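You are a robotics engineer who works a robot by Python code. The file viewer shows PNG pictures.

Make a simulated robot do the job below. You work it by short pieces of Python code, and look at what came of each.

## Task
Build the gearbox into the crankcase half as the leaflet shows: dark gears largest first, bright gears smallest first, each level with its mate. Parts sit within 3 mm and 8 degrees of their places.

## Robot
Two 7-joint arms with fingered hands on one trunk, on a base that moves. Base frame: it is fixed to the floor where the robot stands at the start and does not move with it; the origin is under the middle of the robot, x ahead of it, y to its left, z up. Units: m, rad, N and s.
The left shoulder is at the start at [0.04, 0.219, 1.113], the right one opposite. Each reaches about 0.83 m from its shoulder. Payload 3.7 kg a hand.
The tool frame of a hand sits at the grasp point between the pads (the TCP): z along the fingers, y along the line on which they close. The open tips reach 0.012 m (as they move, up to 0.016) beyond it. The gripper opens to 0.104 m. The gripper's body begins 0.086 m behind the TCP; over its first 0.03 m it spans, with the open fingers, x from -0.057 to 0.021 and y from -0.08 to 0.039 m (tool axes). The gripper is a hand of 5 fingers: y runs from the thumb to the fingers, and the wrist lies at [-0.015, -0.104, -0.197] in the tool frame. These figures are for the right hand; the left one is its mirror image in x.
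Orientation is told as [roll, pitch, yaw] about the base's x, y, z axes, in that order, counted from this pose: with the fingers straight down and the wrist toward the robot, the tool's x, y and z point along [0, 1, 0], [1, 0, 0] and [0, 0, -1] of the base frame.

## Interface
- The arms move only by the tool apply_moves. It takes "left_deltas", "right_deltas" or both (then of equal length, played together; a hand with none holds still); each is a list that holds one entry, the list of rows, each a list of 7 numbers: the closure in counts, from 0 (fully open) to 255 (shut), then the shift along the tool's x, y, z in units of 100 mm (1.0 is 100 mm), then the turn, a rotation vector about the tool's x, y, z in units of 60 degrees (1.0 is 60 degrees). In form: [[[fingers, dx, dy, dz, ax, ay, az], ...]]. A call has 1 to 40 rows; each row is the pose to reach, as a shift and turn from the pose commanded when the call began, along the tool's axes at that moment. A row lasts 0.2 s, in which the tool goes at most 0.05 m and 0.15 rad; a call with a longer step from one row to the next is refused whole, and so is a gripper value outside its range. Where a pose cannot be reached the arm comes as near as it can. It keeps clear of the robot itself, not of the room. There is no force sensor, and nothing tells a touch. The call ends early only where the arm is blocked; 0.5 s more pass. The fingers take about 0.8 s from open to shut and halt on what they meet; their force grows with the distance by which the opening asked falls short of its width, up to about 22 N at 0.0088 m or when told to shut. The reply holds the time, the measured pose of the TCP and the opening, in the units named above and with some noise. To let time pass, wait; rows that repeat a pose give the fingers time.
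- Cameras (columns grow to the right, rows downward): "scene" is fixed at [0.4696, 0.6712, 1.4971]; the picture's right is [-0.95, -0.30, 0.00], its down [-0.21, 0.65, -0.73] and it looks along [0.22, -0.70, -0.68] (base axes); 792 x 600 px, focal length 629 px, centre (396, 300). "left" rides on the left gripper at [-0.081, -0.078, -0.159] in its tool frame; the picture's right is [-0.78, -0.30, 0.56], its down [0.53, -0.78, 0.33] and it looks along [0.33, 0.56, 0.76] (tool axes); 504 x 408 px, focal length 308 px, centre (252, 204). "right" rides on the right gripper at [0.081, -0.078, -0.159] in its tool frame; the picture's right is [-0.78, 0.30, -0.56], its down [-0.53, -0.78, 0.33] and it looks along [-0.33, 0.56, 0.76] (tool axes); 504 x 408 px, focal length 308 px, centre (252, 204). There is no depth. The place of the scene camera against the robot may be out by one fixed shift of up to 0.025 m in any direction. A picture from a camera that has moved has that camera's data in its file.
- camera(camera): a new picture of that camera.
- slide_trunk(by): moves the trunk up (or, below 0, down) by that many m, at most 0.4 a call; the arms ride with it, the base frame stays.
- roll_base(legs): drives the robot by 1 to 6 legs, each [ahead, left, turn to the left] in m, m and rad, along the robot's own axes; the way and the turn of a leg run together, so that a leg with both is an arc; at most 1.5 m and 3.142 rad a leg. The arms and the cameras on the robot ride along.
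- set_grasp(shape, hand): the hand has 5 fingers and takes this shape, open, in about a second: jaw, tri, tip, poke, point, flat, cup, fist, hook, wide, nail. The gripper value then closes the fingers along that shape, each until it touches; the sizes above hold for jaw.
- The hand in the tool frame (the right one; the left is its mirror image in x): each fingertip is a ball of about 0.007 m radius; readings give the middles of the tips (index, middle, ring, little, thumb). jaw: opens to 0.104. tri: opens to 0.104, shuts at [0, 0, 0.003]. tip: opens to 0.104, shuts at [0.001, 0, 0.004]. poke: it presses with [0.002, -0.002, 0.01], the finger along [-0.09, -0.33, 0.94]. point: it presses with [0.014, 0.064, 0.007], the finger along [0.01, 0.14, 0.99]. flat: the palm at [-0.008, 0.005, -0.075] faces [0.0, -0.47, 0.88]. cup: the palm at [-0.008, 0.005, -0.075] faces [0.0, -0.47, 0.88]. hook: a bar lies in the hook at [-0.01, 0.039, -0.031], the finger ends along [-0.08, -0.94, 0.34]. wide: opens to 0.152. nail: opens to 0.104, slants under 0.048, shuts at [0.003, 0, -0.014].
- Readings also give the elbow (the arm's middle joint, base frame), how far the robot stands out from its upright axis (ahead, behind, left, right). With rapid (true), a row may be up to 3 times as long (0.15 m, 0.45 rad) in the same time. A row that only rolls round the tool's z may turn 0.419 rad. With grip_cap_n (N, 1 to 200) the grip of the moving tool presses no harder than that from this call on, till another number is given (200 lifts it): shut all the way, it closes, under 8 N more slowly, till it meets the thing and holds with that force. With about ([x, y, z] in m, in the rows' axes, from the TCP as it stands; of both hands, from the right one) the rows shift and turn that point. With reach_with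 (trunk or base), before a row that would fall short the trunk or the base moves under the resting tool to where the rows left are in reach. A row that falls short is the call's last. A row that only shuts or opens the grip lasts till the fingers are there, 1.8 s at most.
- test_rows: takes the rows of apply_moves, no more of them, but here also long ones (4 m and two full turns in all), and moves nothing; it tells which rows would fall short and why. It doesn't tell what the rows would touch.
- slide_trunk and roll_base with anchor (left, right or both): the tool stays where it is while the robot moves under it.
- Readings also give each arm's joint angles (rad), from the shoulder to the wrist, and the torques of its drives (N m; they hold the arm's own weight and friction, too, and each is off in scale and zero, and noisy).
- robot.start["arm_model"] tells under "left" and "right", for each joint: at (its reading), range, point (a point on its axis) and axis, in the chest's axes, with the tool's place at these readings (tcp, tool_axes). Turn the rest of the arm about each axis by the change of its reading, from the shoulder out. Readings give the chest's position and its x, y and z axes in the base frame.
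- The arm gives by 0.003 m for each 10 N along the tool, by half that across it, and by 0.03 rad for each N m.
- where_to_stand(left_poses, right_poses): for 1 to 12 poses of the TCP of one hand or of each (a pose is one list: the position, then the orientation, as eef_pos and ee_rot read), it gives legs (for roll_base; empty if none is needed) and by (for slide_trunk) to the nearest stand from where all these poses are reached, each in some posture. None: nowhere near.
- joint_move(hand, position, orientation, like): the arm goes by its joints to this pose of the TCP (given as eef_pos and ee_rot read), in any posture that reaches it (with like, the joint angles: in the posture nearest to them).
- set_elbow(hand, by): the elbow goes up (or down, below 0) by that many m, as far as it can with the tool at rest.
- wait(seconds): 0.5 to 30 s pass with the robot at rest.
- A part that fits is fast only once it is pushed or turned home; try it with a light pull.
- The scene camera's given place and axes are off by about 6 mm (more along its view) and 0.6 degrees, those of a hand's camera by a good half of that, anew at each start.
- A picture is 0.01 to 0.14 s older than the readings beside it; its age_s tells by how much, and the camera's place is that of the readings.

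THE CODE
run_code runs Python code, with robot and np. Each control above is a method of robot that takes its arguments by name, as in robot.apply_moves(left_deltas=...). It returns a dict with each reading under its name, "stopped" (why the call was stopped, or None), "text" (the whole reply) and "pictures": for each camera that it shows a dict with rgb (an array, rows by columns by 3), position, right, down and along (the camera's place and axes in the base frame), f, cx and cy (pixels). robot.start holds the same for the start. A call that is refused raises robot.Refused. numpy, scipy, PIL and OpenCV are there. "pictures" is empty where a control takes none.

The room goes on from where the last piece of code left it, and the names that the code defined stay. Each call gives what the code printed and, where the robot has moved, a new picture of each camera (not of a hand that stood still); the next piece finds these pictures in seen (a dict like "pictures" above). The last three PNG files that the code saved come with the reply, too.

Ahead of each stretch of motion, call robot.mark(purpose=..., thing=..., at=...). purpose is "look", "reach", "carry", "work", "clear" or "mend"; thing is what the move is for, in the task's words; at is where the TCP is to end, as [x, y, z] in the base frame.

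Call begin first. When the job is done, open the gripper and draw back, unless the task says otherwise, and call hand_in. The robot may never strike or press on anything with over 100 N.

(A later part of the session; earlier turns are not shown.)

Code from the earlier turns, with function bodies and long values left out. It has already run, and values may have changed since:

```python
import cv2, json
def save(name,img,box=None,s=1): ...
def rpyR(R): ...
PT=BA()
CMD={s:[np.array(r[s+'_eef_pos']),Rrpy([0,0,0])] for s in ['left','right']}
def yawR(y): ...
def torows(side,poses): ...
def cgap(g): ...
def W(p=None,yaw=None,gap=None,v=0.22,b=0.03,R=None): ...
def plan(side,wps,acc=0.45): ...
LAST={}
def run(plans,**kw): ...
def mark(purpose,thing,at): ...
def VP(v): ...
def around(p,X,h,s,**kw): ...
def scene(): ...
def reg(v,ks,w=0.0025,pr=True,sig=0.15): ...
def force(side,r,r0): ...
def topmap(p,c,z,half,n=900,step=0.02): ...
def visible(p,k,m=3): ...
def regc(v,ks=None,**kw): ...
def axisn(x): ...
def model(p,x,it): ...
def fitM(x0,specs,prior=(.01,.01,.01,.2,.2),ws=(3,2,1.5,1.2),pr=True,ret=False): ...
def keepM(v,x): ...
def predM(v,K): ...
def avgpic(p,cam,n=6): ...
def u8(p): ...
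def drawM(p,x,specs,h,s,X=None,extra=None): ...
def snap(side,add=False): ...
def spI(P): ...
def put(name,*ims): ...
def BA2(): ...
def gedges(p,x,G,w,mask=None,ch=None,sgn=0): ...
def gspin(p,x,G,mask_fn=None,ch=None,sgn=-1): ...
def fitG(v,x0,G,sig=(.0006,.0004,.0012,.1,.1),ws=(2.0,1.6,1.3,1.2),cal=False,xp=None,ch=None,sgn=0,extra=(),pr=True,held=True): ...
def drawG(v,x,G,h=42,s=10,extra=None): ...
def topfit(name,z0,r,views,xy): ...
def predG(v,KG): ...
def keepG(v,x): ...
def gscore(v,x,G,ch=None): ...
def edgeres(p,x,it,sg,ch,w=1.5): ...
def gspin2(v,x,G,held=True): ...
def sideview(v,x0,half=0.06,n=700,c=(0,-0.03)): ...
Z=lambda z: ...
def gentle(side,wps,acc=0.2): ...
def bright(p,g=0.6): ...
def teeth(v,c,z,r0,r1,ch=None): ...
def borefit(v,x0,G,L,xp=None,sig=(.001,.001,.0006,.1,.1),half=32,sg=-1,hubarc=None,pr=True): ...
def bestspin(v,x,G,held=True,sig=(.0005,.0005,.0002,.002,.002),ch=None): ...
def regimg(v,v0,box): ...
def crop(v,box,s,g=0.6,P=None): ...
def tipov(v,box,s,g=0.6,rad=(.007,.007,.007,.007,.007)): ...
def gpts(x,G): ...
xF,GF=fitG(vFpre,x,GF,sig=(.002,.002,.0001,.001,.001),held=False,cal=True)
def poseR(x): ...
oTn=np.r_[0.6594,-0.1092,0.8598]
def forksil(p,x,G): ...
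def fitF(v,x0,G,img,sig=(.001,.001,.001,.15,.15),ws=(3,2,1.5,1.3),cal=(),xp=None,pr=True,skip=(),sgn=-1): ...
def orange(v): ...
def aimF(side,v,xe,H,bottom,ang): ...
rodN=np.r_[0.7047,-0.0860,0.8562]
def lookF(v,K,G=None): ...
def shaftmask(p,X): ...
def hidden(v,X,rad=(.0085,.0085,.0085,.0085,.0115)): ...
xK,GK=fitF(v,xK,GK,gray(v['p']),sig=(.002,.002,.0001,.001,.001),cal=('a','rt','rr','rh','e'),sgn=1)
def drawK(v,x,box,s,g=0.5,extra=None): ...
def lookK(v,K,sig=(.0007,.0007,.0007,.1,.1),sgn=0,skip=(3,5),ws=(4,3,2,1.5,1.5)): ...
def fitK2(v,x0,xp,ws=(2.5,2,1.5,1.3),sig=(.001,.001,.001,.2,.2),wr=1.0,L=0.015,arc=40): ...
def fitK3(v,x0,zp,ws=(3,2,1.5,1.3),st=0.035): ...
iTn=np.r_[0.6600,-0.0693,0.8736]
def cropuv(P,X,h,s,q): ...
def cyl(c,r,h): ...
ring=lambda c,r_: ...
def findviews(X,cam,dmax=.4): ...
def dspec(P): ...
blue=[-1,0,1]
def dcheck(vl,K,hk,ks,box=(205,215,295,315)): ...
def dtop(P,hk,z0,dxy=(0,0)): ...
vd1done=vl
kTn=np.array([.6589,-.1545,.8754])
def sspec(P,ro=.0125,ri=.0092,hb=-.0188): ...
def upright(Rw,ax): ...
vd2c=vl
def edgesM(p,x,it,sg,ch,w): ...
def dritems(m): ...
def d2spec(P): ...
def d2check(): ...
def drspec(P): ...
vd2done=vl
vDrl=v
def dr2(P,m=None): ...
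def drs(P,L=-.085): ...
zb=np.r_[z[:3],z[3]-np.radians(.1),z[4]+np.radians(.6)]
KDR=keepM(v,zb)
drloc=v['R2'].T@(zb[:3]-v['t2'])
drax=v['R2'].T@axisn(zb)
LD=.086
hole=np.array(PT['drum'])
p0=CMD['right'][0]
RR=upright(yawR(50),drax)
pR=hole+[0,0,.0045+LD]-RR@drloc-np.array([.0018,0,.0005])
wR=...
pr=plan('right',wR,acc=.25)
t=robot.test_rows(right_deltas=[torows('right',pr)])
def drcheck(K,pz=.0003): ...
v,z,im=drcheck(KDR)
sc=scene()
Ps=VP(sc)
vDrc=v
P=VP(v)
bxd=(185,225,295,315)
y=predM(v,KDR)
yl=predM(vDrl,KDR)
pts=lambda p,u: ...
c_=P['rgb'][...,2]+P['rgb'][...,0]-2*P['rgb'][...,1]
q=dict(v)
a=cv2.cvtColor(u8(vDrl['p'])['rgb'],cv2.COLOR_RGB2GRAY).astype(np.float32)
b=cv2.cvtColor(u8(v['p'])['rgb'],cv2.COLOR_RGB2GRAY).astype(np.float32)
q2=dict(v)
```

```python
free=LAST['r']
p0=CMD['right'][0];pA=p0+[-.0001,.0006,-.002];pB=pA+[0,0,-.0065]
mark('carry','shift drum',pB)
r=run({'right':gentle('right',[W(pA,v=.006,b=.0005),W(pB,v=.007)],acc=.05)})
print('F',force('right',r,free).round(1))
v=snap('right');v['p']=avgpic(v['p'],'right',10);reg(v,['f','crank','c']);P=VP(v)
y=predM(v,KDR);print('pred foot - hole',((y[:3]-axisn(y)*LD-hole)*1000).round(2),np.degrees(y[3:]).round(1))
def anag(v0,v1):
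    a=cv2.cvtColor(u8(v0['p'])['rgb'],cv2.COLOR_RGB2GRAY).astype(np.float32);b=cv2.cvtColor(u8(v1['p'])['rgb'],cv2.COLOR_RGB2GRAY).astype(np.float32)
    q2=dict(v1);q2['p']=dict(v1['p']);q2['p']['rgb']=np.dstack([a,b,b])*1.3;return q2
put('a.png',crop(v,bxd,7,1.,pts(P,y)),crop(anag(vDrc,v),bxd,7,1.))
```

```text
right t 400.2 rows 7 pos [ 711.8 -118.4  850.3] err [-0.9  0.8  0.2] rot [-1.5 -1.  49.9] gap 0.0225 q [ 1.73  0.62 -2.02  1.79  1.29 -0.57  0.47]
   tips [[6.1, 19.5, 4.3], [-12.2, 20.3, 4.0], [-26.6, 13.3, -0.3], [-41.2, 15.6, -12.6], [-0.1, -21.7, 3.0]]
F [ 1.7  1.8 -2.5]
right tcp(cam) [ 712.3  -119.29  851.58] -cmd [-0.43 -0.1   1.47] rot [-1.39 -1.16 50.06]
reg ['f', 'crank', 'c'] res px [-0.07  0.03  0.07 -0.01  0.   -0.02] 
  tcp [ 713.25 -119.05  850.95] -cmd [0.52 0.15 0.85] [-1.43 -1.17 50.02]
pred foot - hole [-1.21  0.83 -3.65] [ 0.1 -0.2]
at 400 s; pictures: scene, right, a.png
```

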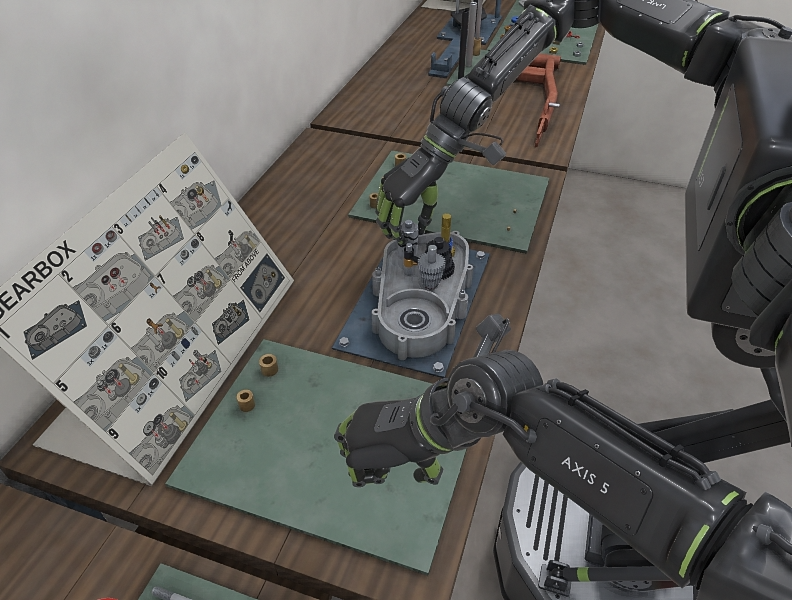

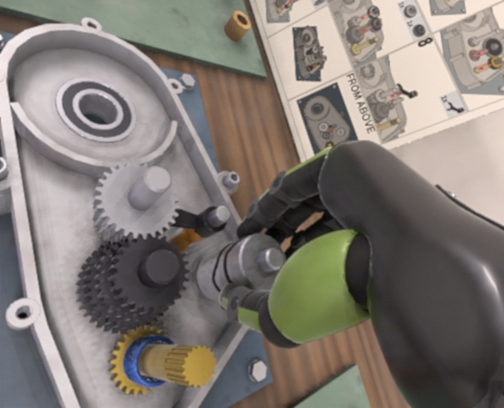

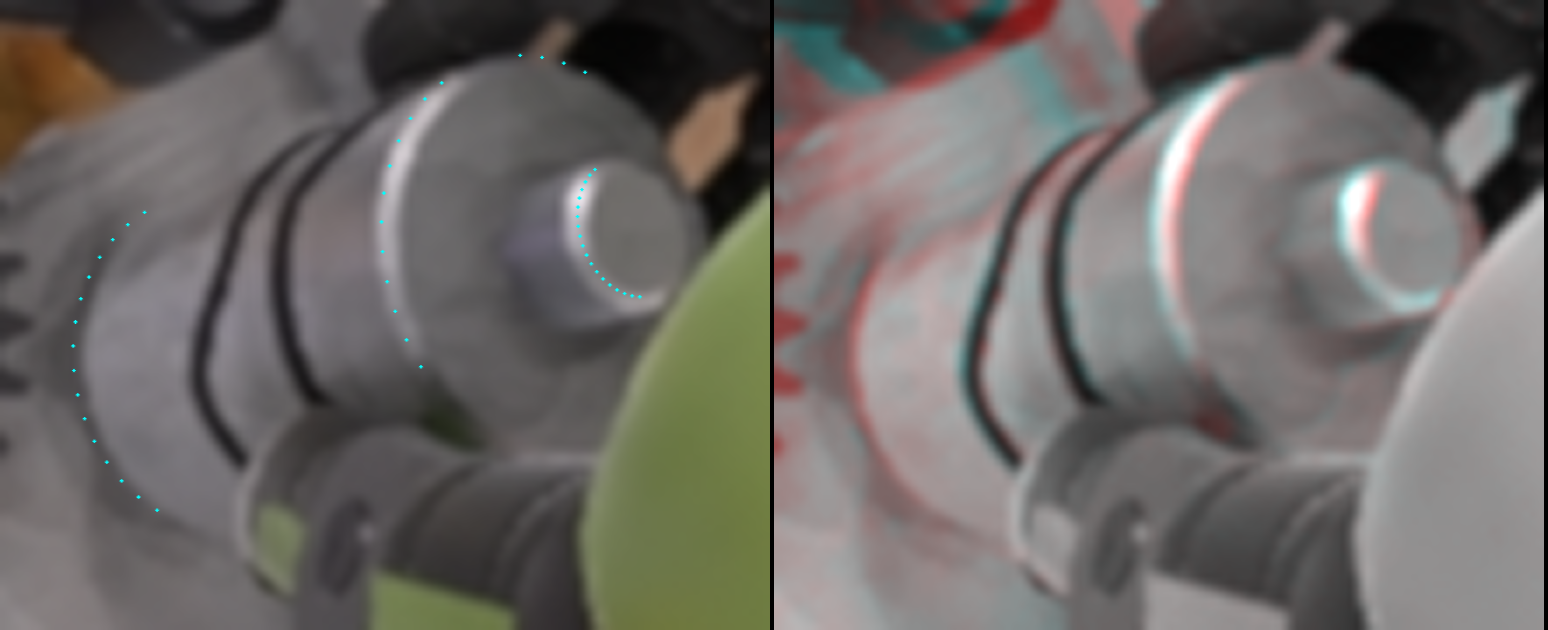

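```python
vDr2=v
p0=CMD['right'][0];pA=p0+[.0013,-.0005,-.003];pB=pA+[0,0,-.0118]
mark('carry','shift drum',pB)
r=run({'right':gentle('right',[W(pA,v=.008,b=.001),W(pB,v=.012)],acc=.05)})
print('F',force('right',r,free).round(1))
v=snap('right');v['p']=avgpic(v['p'],'right',10);reg(v,['f','crank','c']);P=VP(v)
y=predM(v,KDR);print('pred top',(y[:3]*1000).round(2),'foot - hole',((y[:3]-axisn(y)*LD-hole)*1000).round(2),np.degrees(y[3:]).round(1))
sc=scene();sc['p']=avgpic(sc['p'],'scene',10);Ps=VP(sc)
put('a.png',crop(v,(160,190,310,340),5,1.,pts(P,y)),crop(anag(vDrc,v),bxd,6,1.))
put('b.png',drawM(Ps,y,drs(Ps,-LD),40,11,X=y[:3]-[0,0,.02]))
```

```text
right t 402.1 rows 7 pos [ 713.3 -120.2  835.4] err [-0.7 -0.5  0.1] rot [-1.3 -1.1 50.1] gap 0.0225 q [ 1.69  0.61 -2.03  1.77  1.25 -0.55  0.48]
   tips [[6.1, 19.5, 4.3], [-11.1, 20.0, 4.3], [-26.6, 13.3, -0.3], [-41.2, 15.6, -12.6], [-0.1, -21.7, 3.0]]
F [-0.2  0.3 -0.4]
right tcp(cam) [ 714.06 -119.66  835.39] -cmd [0.03 0.03 0.09] rot [-1.33 -1.08 50.01]
reg ['f', 'crank', 'c'] res px [-0.1  -0.04  0.1   0.02 -0.    0.01] 
  tcp [ 714.59 -119.89  835.33] -cmd [ 0.56 -0.19  0.03] [-1.4  -1.09 50.03]
pred top [ 717.78 -120.57  860.46] foot - hole [  0.04  -0.06 -19.26] [ 0.  -0.1]
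at 402 s; pictures: scene, right, a.png, b.png
```

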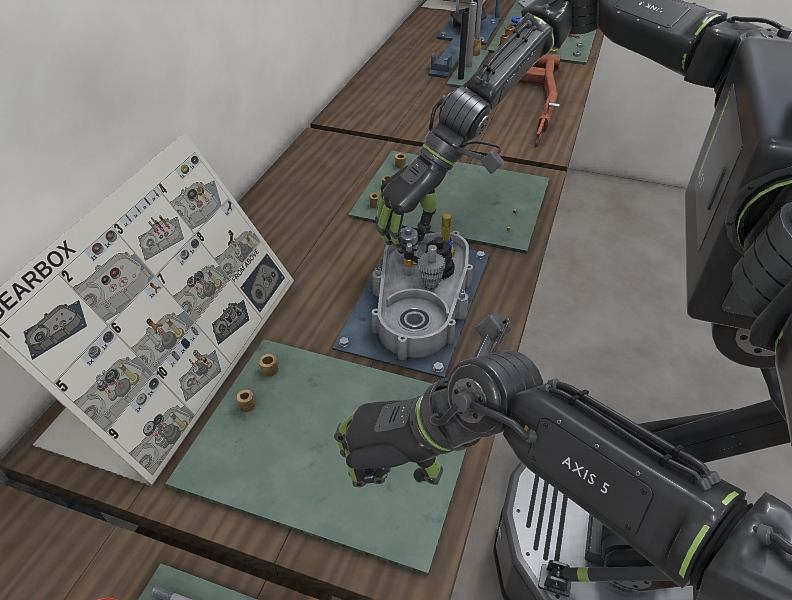

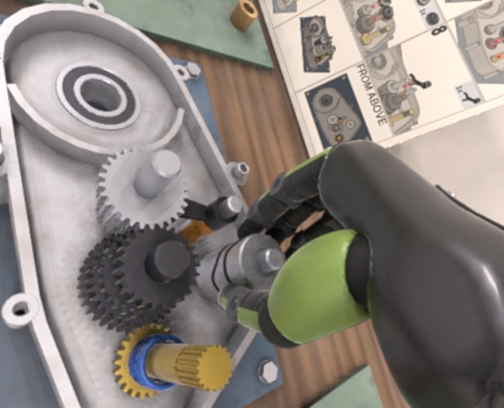

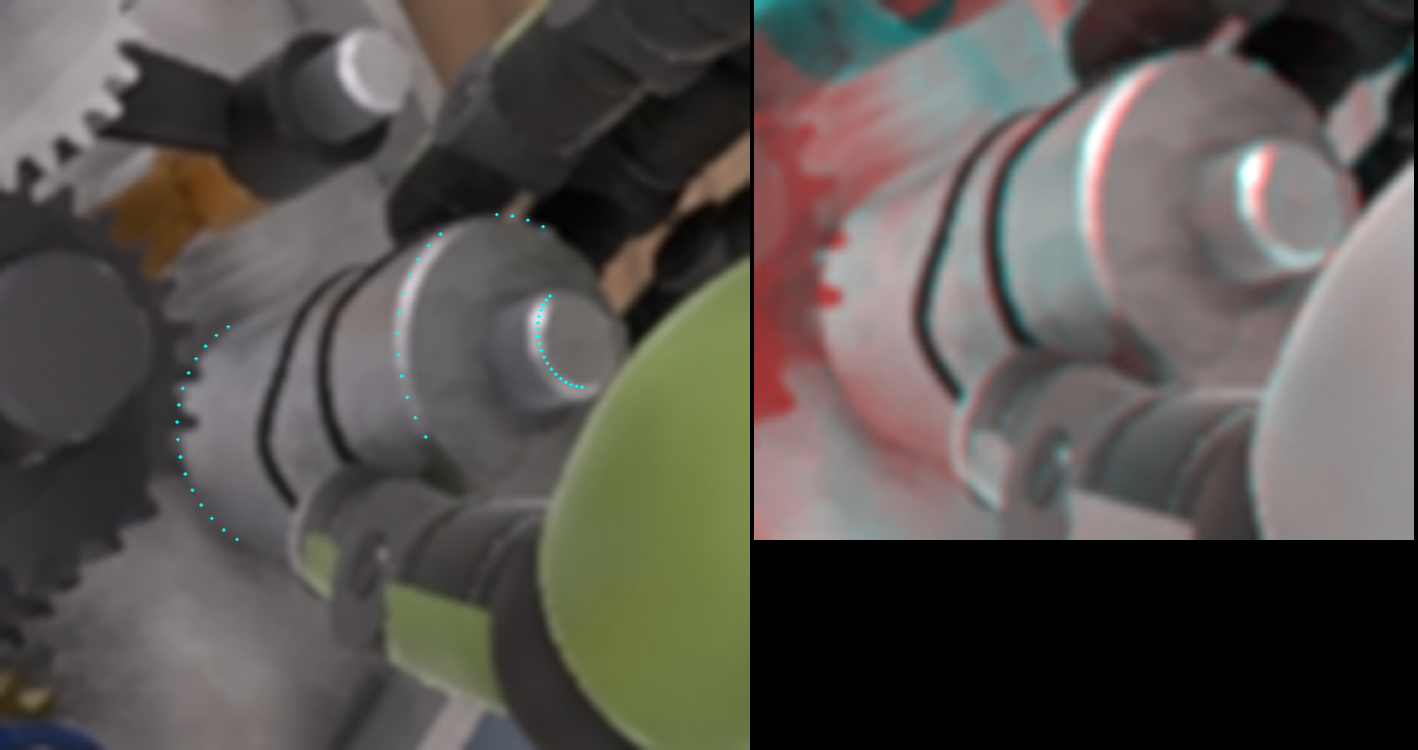

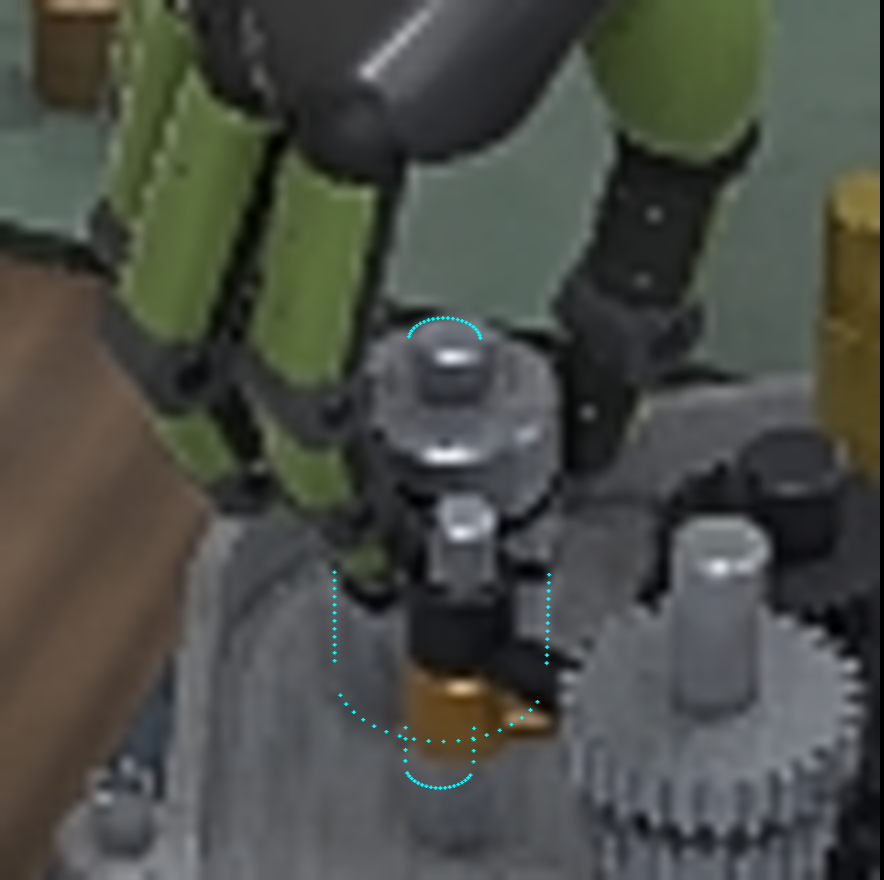

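```python
vDr3=v
mark('clear','shift drum',CMD['right'][0])
r=run({'right':[(CMD['right'][0],CMD['right'][1],cgap(.042))]*2})
v=snap('right');v['p']=avgpic(v['p'],'right',10);reg(v,['f','crank','c']);P=VP(v)
S=[dr2(P)[i] for i in (0,1,3)]
z=fitM(np.r_[hole[:2],.8585,0,0],S,prior=(.0003,.0003,.01,.003,.003),ws=(3,2,1.5,1.2))
sc=scene();sc['p']=avgpic(sc['p'],'scene',10);Ps=VP(sc)
put('a.png',crop(v,(160,190,310,340),5,1.,pts(P,z)),crop(anag(vDr3,v),bxd,6,1.))
put('b.png',drawM(Ps,z,drs(Ps,-LD),40,11,X=y[:3]-[0,0,.02]))
```

```text
right t 403.4 rows 2 pos [ 713.8 -119.5  835.2] err [-0.2  0.2 -0.1] rot [-1.4 -1.1 50. ] gap 0.0401 q [ 1.69  0.61 -2.03  1.76  1.26 -0.55  0.48]
   tips [[4.8, 28.3, 4.0], [-10.8, 28.4, 3.6], [-26.9, 28.0, 0.7], [-42.5, 29.4, -11.1], [-0.1, -29.1, 3.1]]
right tcp(cam) [ 714.72 -119.73  835.91] -cmd [ 0.69 -0.03  0.61] rot [-1.39 -1.11 50.  ]
reg ['f', 'crank', 'c'] res px [-0.11 -0.04  0.1   0.02  0.    0.01] 
  tcp [ 715.26 -119.84  835.75] -cmd [ 1.23 -0.14  0.44] [-1.46 -1.1  50.06]
c [ 717.9  -120.66  858.75] tilt deg [ 0. -0.] res ['0.75/8', '-0.24/19', '-0.96/3']
at 403 s; pictures: scene, right, a.png, b.png
```

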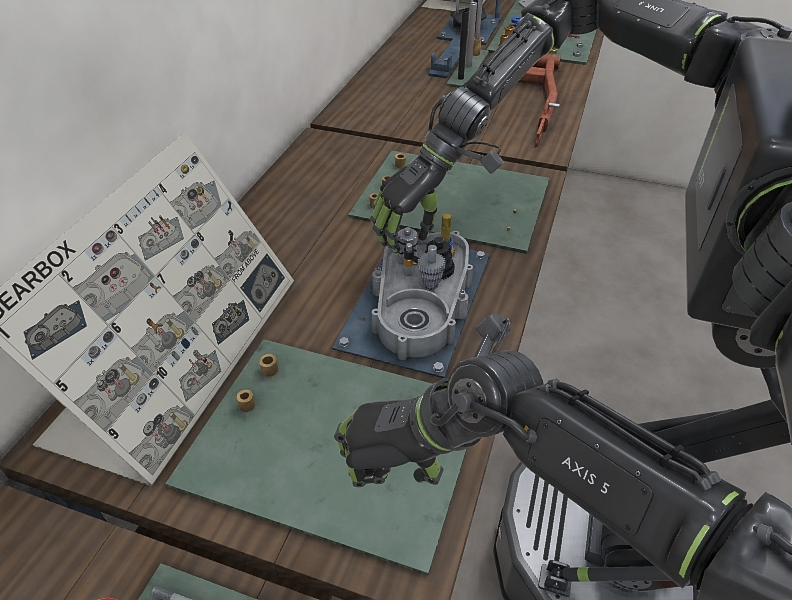

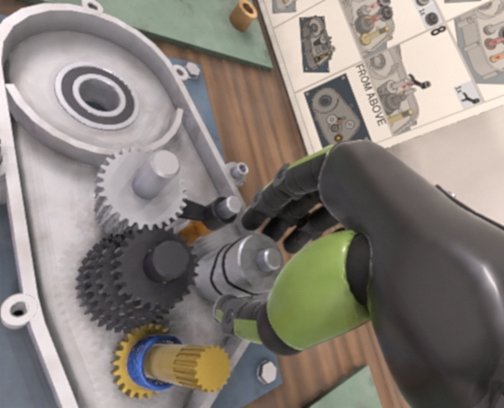

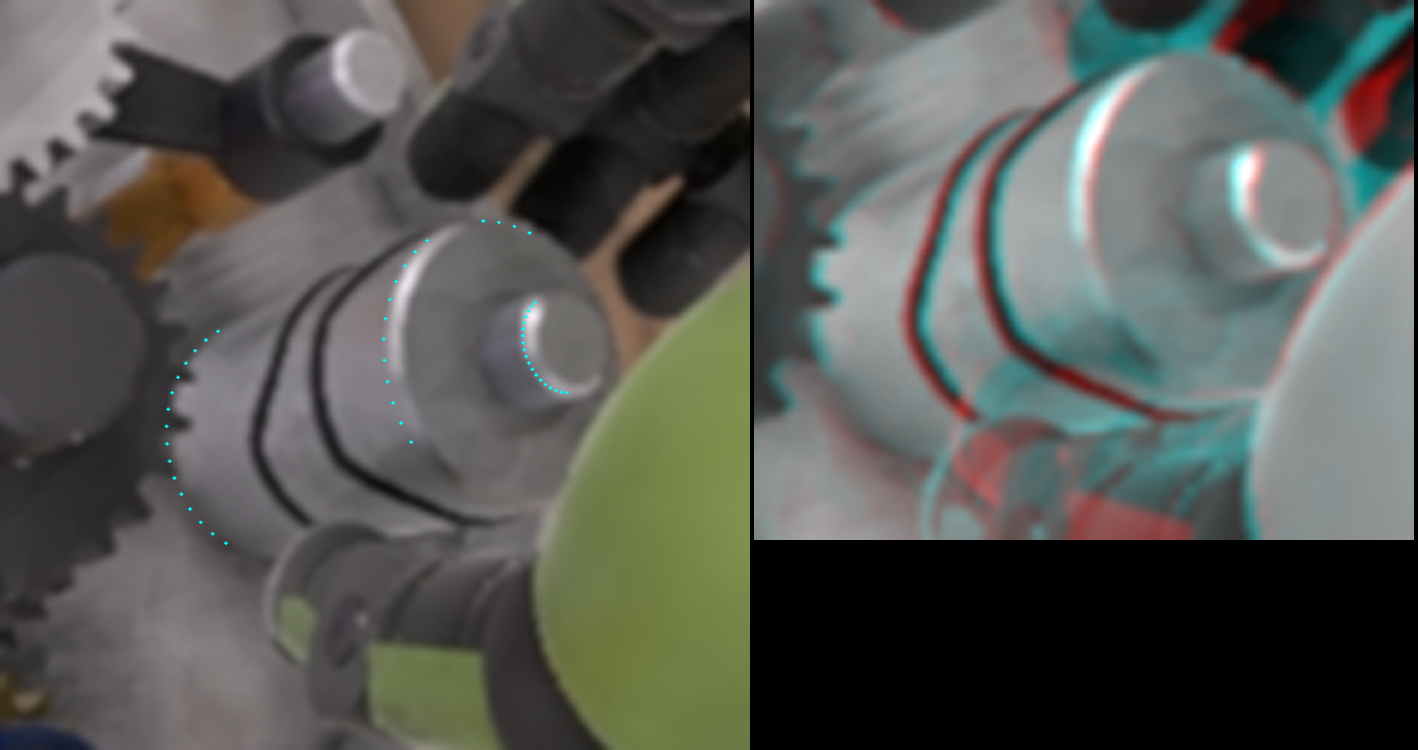

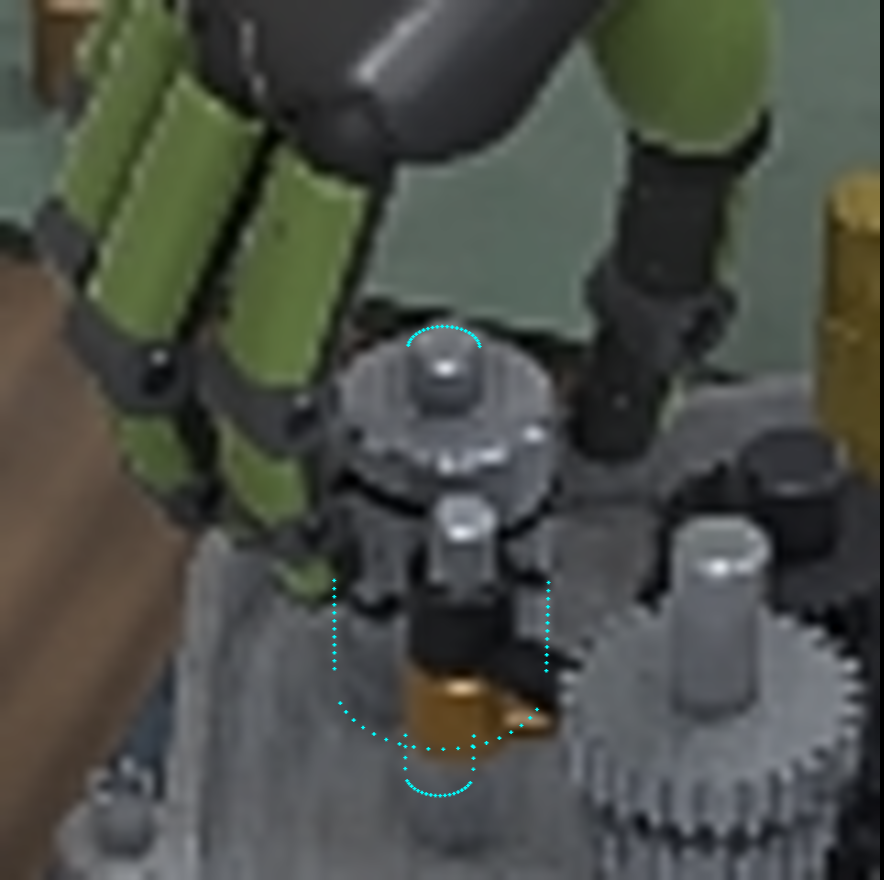

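```python
vDrdone=v
p0=CMD['right'][0];pR=np.array([.69,-.30,.935])
wR=[W([p0[0]+.001,p0[1]-.001,.875],v=.08,b=.004),W([p0[0]+.001,p0[1]-.004,.915],v=.15,b=.02),W(pR,yaw=55,gap=.08)]
pr=plan('right',wR,acc=.35)
t=robot.test_rows(right_deltas=[torows('right',pr)]);print(t['text'][:100]);assert t['text'].startswith('every row')
mark('clear','shift drum',pR)
r=run({'right':pr})
v=snap('right');v['p']=avgpic(v['p'],'right',16);print([k for k in ['f','crank','c','e','d','a','b'] if visible(VP(v),k)])
sc=scene();sc['p']=avgpic(sc['p'],'scene',16);Ps=VP(sc)
save('a.png',u8(bright(v['p'],.85))['rgb'],(0,0,330,260),4)
put('b.png',around(u8(bright(Ps,.7)),np.array([.675,-.07,.815]),75,7))
```

```text
every row is in reach
right fingertips at the last pose, as now bent (base frame): [[0.701, -0.274, 
right t 406.4 rows 10 pos [ 689.6 -298.4  935.1] err [-0.4  1.6  0.1] rot [-0.1 -0.2 55.1] gap 0.0825 q [ 1.84  1.13 -1.9   1.8   1.91 -0.86 -0.41]
   tips [[5.6, 47.2, 3.9], [-10.2, 46.6, 4.3], [-28.0, 47.4, 0.9], [-42.7, 47.3, -14.2], [-0.1, -48.0, 3.1]]
right tcp(cam) [ 691.36 -299.78  935.02] -cmd [1.36 0.22 0.02] rot [ 4.000e-02 -9.000e-02  5.512e+01]
['f', 'crank', 'c', 'a', 'b']
at 406 s; pictures: scene, right, a.png, b.png
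```

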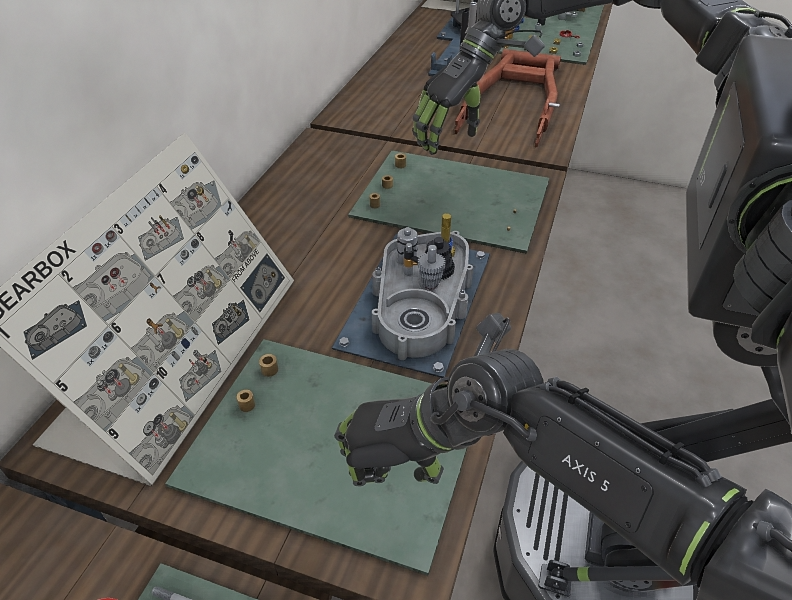

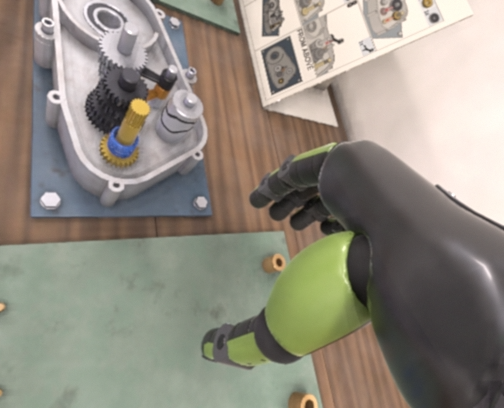

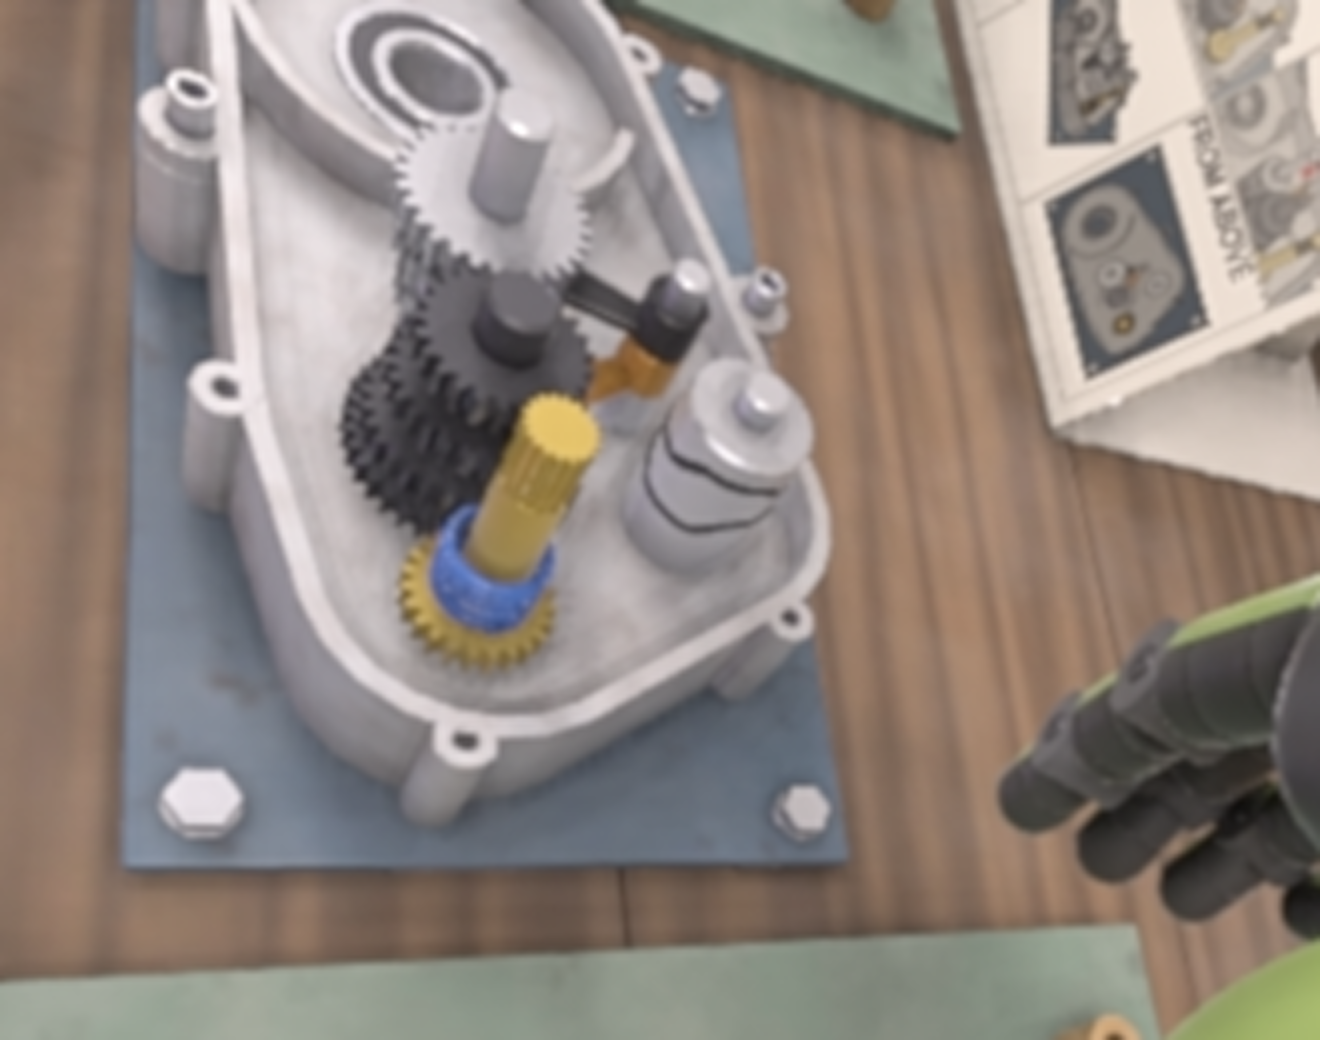

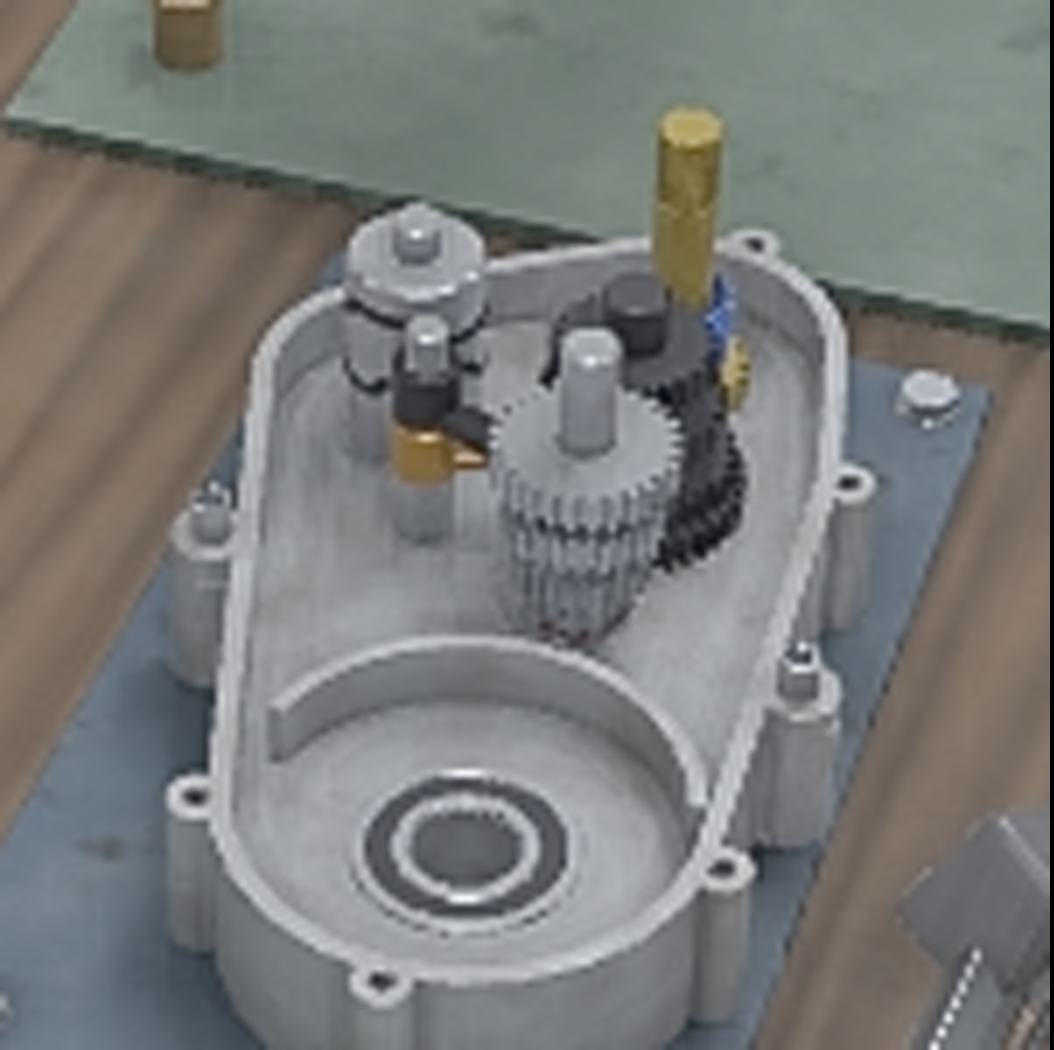

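```python
vEnd=v;scEnd=sc
reg(v,['c','a','b','f']);P=VP(v)
for k in ('dfar','dnear'):
    print(k);z=dtop(P,k,.8206)
print('spring');S=[(P,('a',.0125,-.0188,-70,70),-1,blue),(P,('a',.0125,0,90,125),-1,blue),(P,('a',.0125,0,235,270),-1,blue)]
ztop=[fitM(np.r_[kTn[:2],z0,0,0],S,prior=(.001,.001,.01,.02,.02)) for z0 in (.822,.825)][-1]
print('drum');Sd=[(P,('a',.0169,-.011,95,265),0,None),(P,('s',.0169,-.06,-.044,1),0,None),(P,('s',.0169,-.06,-.044,-1),0,None),(P,('a',.0169,-.0666,-75,75),0,None),(Ps,('a',.0169,-.011,95,265),0,None)]
zd=fitM(np.r_[hole[:2],.859,0,0],Sd,prior=(.002,.002,.005,.05,.05),ws=(2,1.5,1.2))
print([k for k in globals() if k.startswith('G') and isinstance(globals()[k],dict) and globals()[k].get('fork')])
def arm(T,z): return np.array([np.r_[rodN[:2]+(np.array(T[:2])-rodN[:2])*s_,z] for s_ in np.linspace(.2,.5,6)])
E=np.vstack([model(P,zd,i[1])[0] for i in Sd[:4]]+[model(P,ztop,i[1])[0] for i in S]+[ring(np.r_[PT[k][:2],.8206],.0049) for k in ('dfar','dnear')])
put('a.png',crop(v,(20,0,220,180),6,.85,E))
Pd=VP(vDrdone)
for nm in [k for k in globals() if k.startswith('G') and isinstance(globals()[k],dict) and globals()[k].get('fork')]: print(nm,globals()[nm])
```

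```text
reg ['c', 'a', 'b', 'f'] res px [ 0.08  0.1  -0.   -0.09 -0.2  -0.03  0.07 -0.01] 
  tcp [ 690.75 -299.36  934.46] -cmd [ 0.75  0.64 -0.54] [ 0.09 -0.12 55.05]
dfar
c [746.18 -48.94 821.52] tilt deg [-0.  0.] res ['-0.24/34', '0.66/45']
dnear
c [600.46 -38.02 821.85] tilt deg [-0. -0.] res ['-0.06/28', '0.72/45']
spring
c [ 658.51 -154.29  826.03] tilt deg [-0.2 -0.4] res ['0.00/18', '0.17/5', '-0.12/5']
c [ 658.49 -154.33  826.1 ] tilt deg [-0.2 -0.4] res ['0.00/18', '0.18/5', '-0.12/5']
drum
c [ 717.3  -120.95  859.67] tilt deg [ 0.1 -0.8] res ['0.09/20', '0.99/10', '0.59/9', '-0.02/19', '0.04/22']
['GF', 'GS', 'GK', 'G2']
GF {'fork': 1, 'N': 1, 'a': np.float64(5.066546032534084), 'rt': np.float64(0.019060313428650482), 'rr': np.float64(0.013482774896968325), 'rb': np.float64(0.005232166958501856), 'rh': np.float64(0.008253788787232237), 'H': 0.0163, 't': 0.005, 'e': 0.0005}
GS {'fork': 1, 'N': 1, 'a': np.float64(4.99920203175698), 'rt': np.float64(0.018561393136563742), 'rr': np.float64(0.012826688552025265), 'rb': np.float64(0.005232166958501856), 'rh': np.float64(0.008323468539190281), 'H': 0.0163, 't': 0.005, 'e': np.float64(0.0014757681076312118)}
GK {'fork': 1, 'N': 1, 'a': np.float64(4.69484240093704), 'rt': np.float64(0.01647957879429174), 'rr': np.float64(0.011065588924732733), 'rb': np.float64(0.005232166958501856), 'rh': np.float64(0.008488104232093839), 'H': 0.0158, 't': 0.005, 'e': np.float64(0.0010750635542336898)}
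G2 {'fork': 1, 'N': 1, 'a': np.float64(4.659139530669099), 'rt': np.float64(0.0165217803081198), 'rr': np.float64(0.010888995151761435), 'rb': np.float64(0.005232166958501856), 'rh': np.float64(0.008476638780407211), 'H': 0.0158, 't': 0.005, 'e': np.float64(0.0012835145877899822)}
at 406 s; pictures: a.png
```

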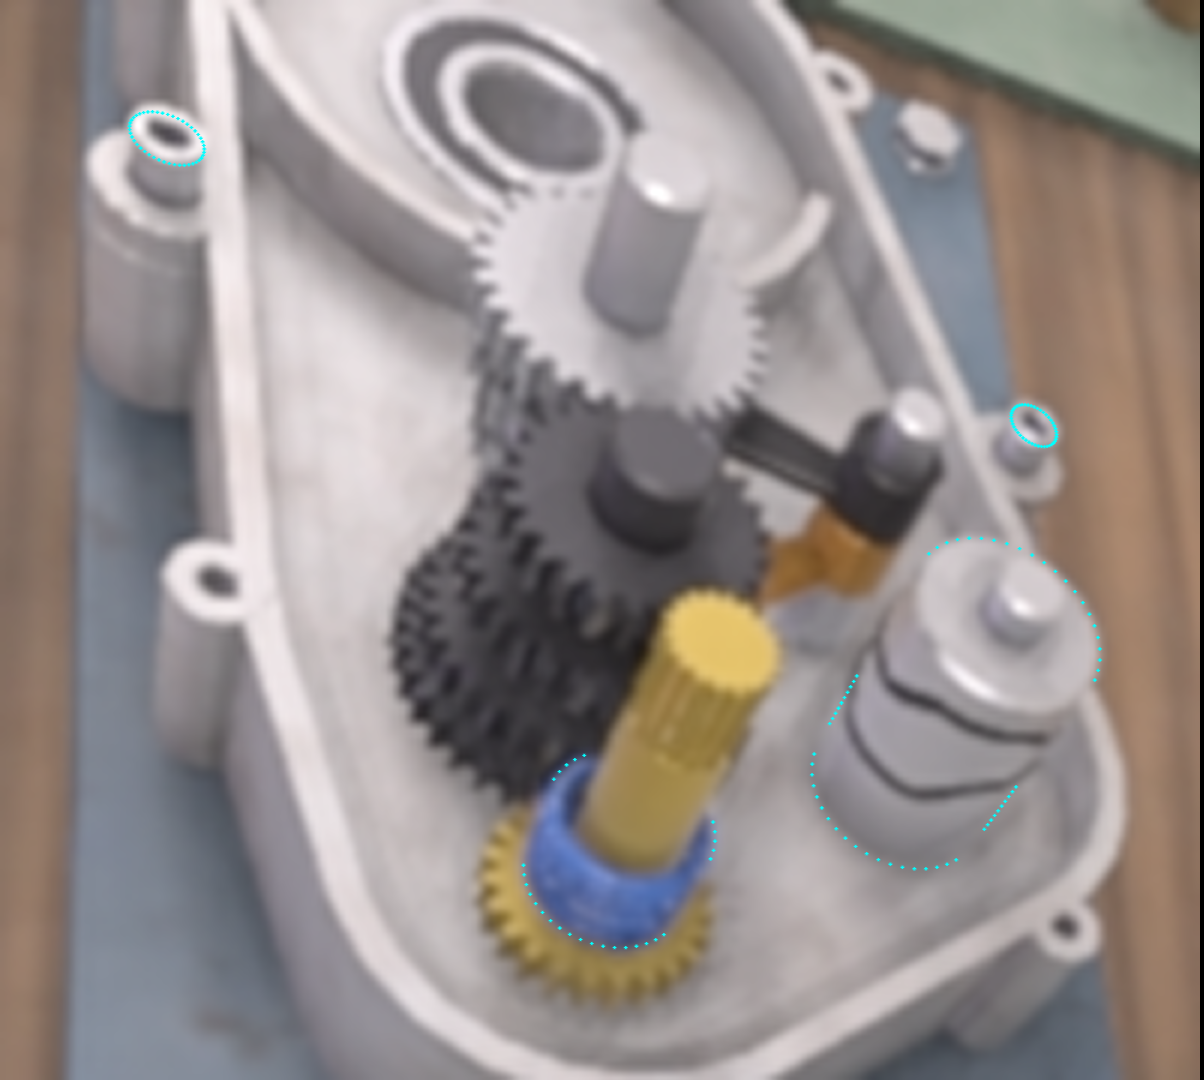

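```python
Pd=VP(vDrdone)
def forkpts(T,ztop,G):
    a=np.arctan2(T[1]-rodN[1],T[0]-rodN[0]);u=np.array([np.cos(a),np.sin(a),0]);z=ztop-G['H']+G['t']
    return np.vstack([np.r_[rodN[:2],z]+np.outer(np.linspace(.009,.03,10),u),ring(np.r_[rodN[:2],ztop],G['rh'])])
im1=crop(vDrdone,(150,170,260,260),7,.6,np.vstack([forkpts(iTn,.8446,GK),forkpts(oTn,.8289,GF)[:10]]))
Pl=VP(vd2done);c=np.array(PT['dnear'])
d=Pl['position']-c;a=np.arctan2(d[1],d[0])+np.radians(np.arange(-70,20,8.))
im2=crop(vd2done,(225,235,305,300),8,.7,np.vstack([c+np.c_[.0094*np.cos(a),.0094*np.sin(a),-h+0*a] for h in (0,.008)]))
put('a.png',im1,im2)
put('b.png',crop(vd2c,(20,0,300,150),6,1.1))
```

```text
at 406 s; pictures: a.png, b.png
```

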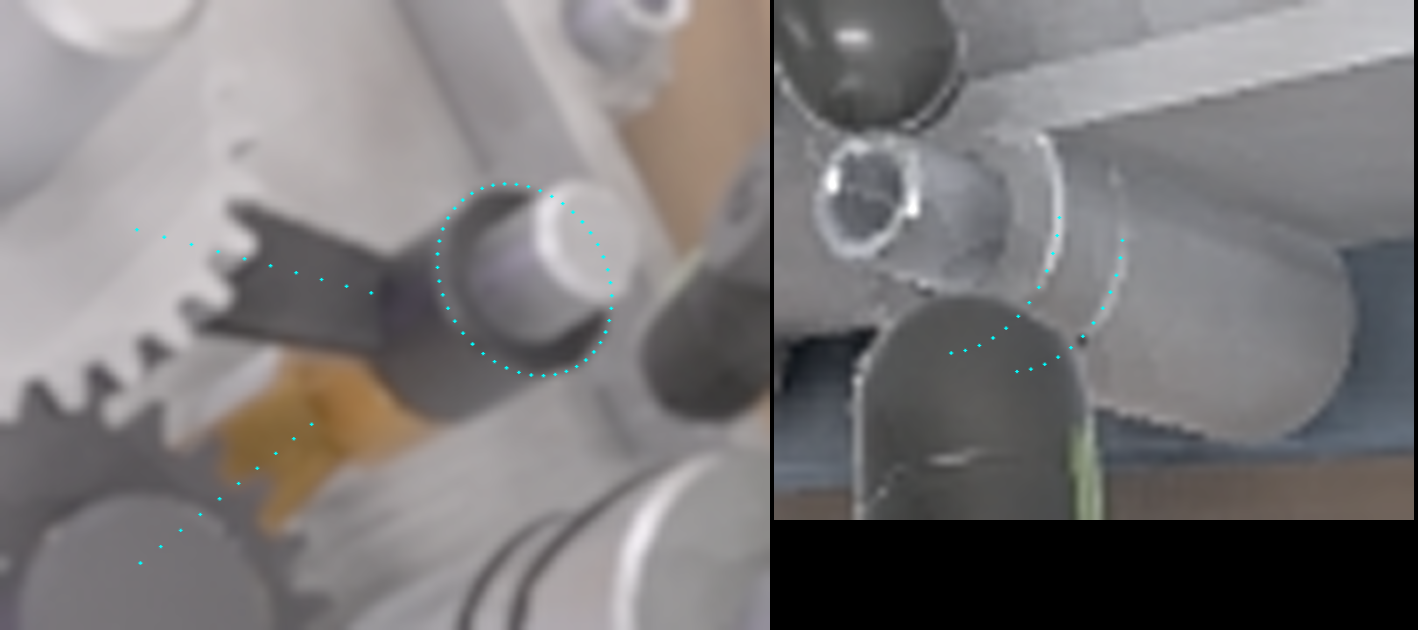

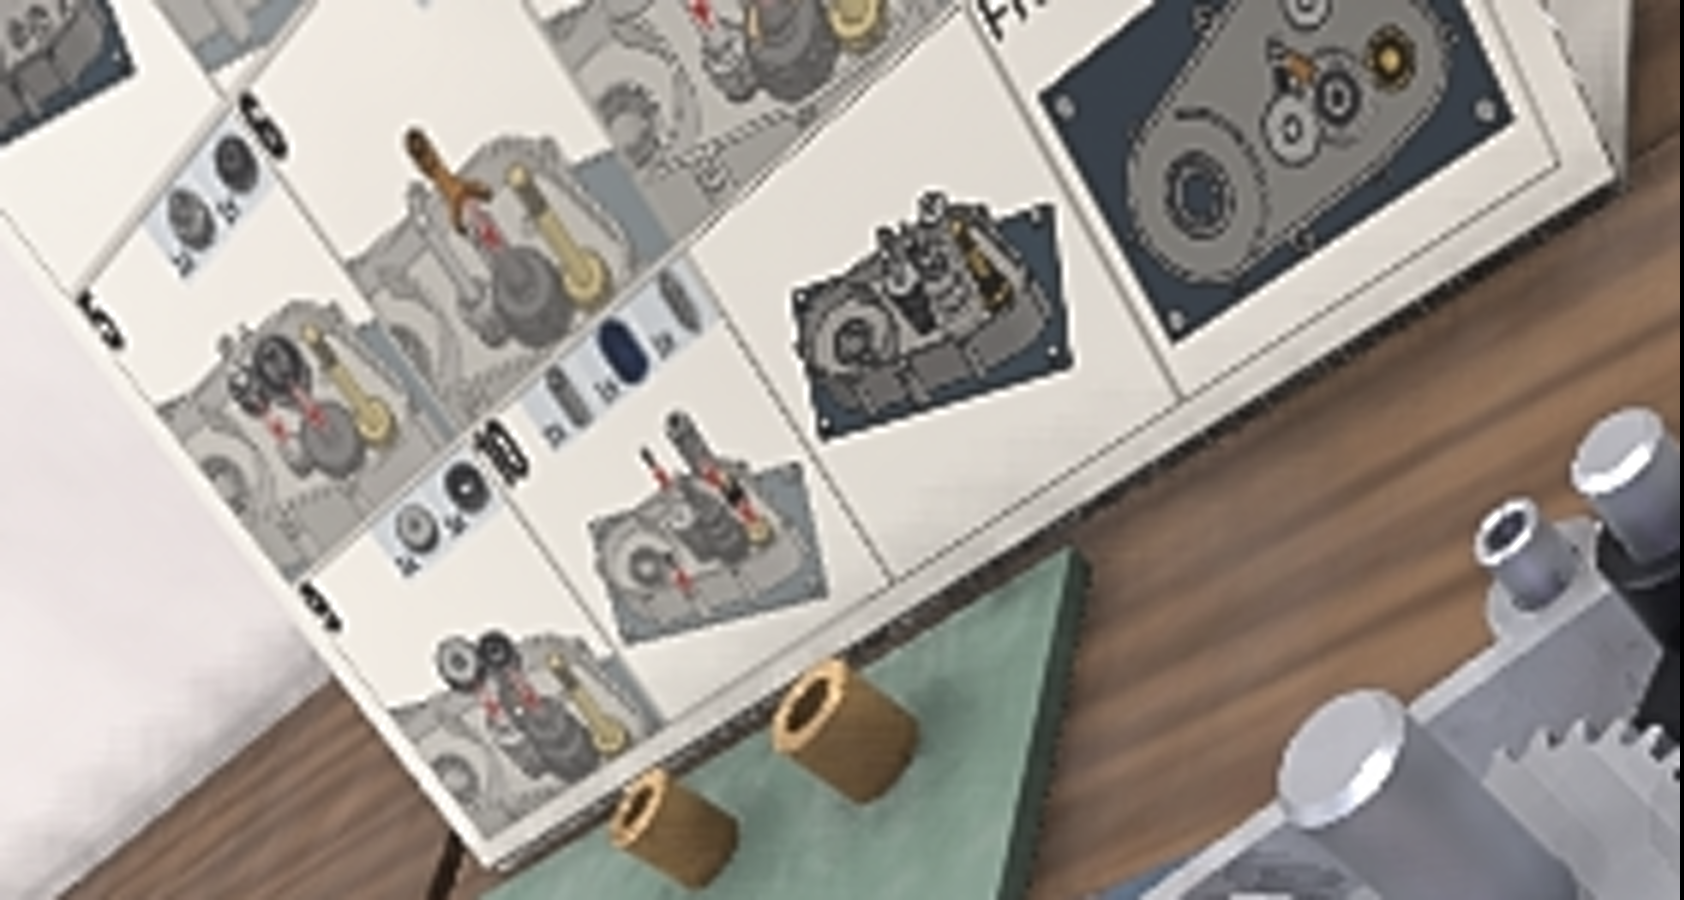

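Request:
hand_in()

```text
Handed in.
```

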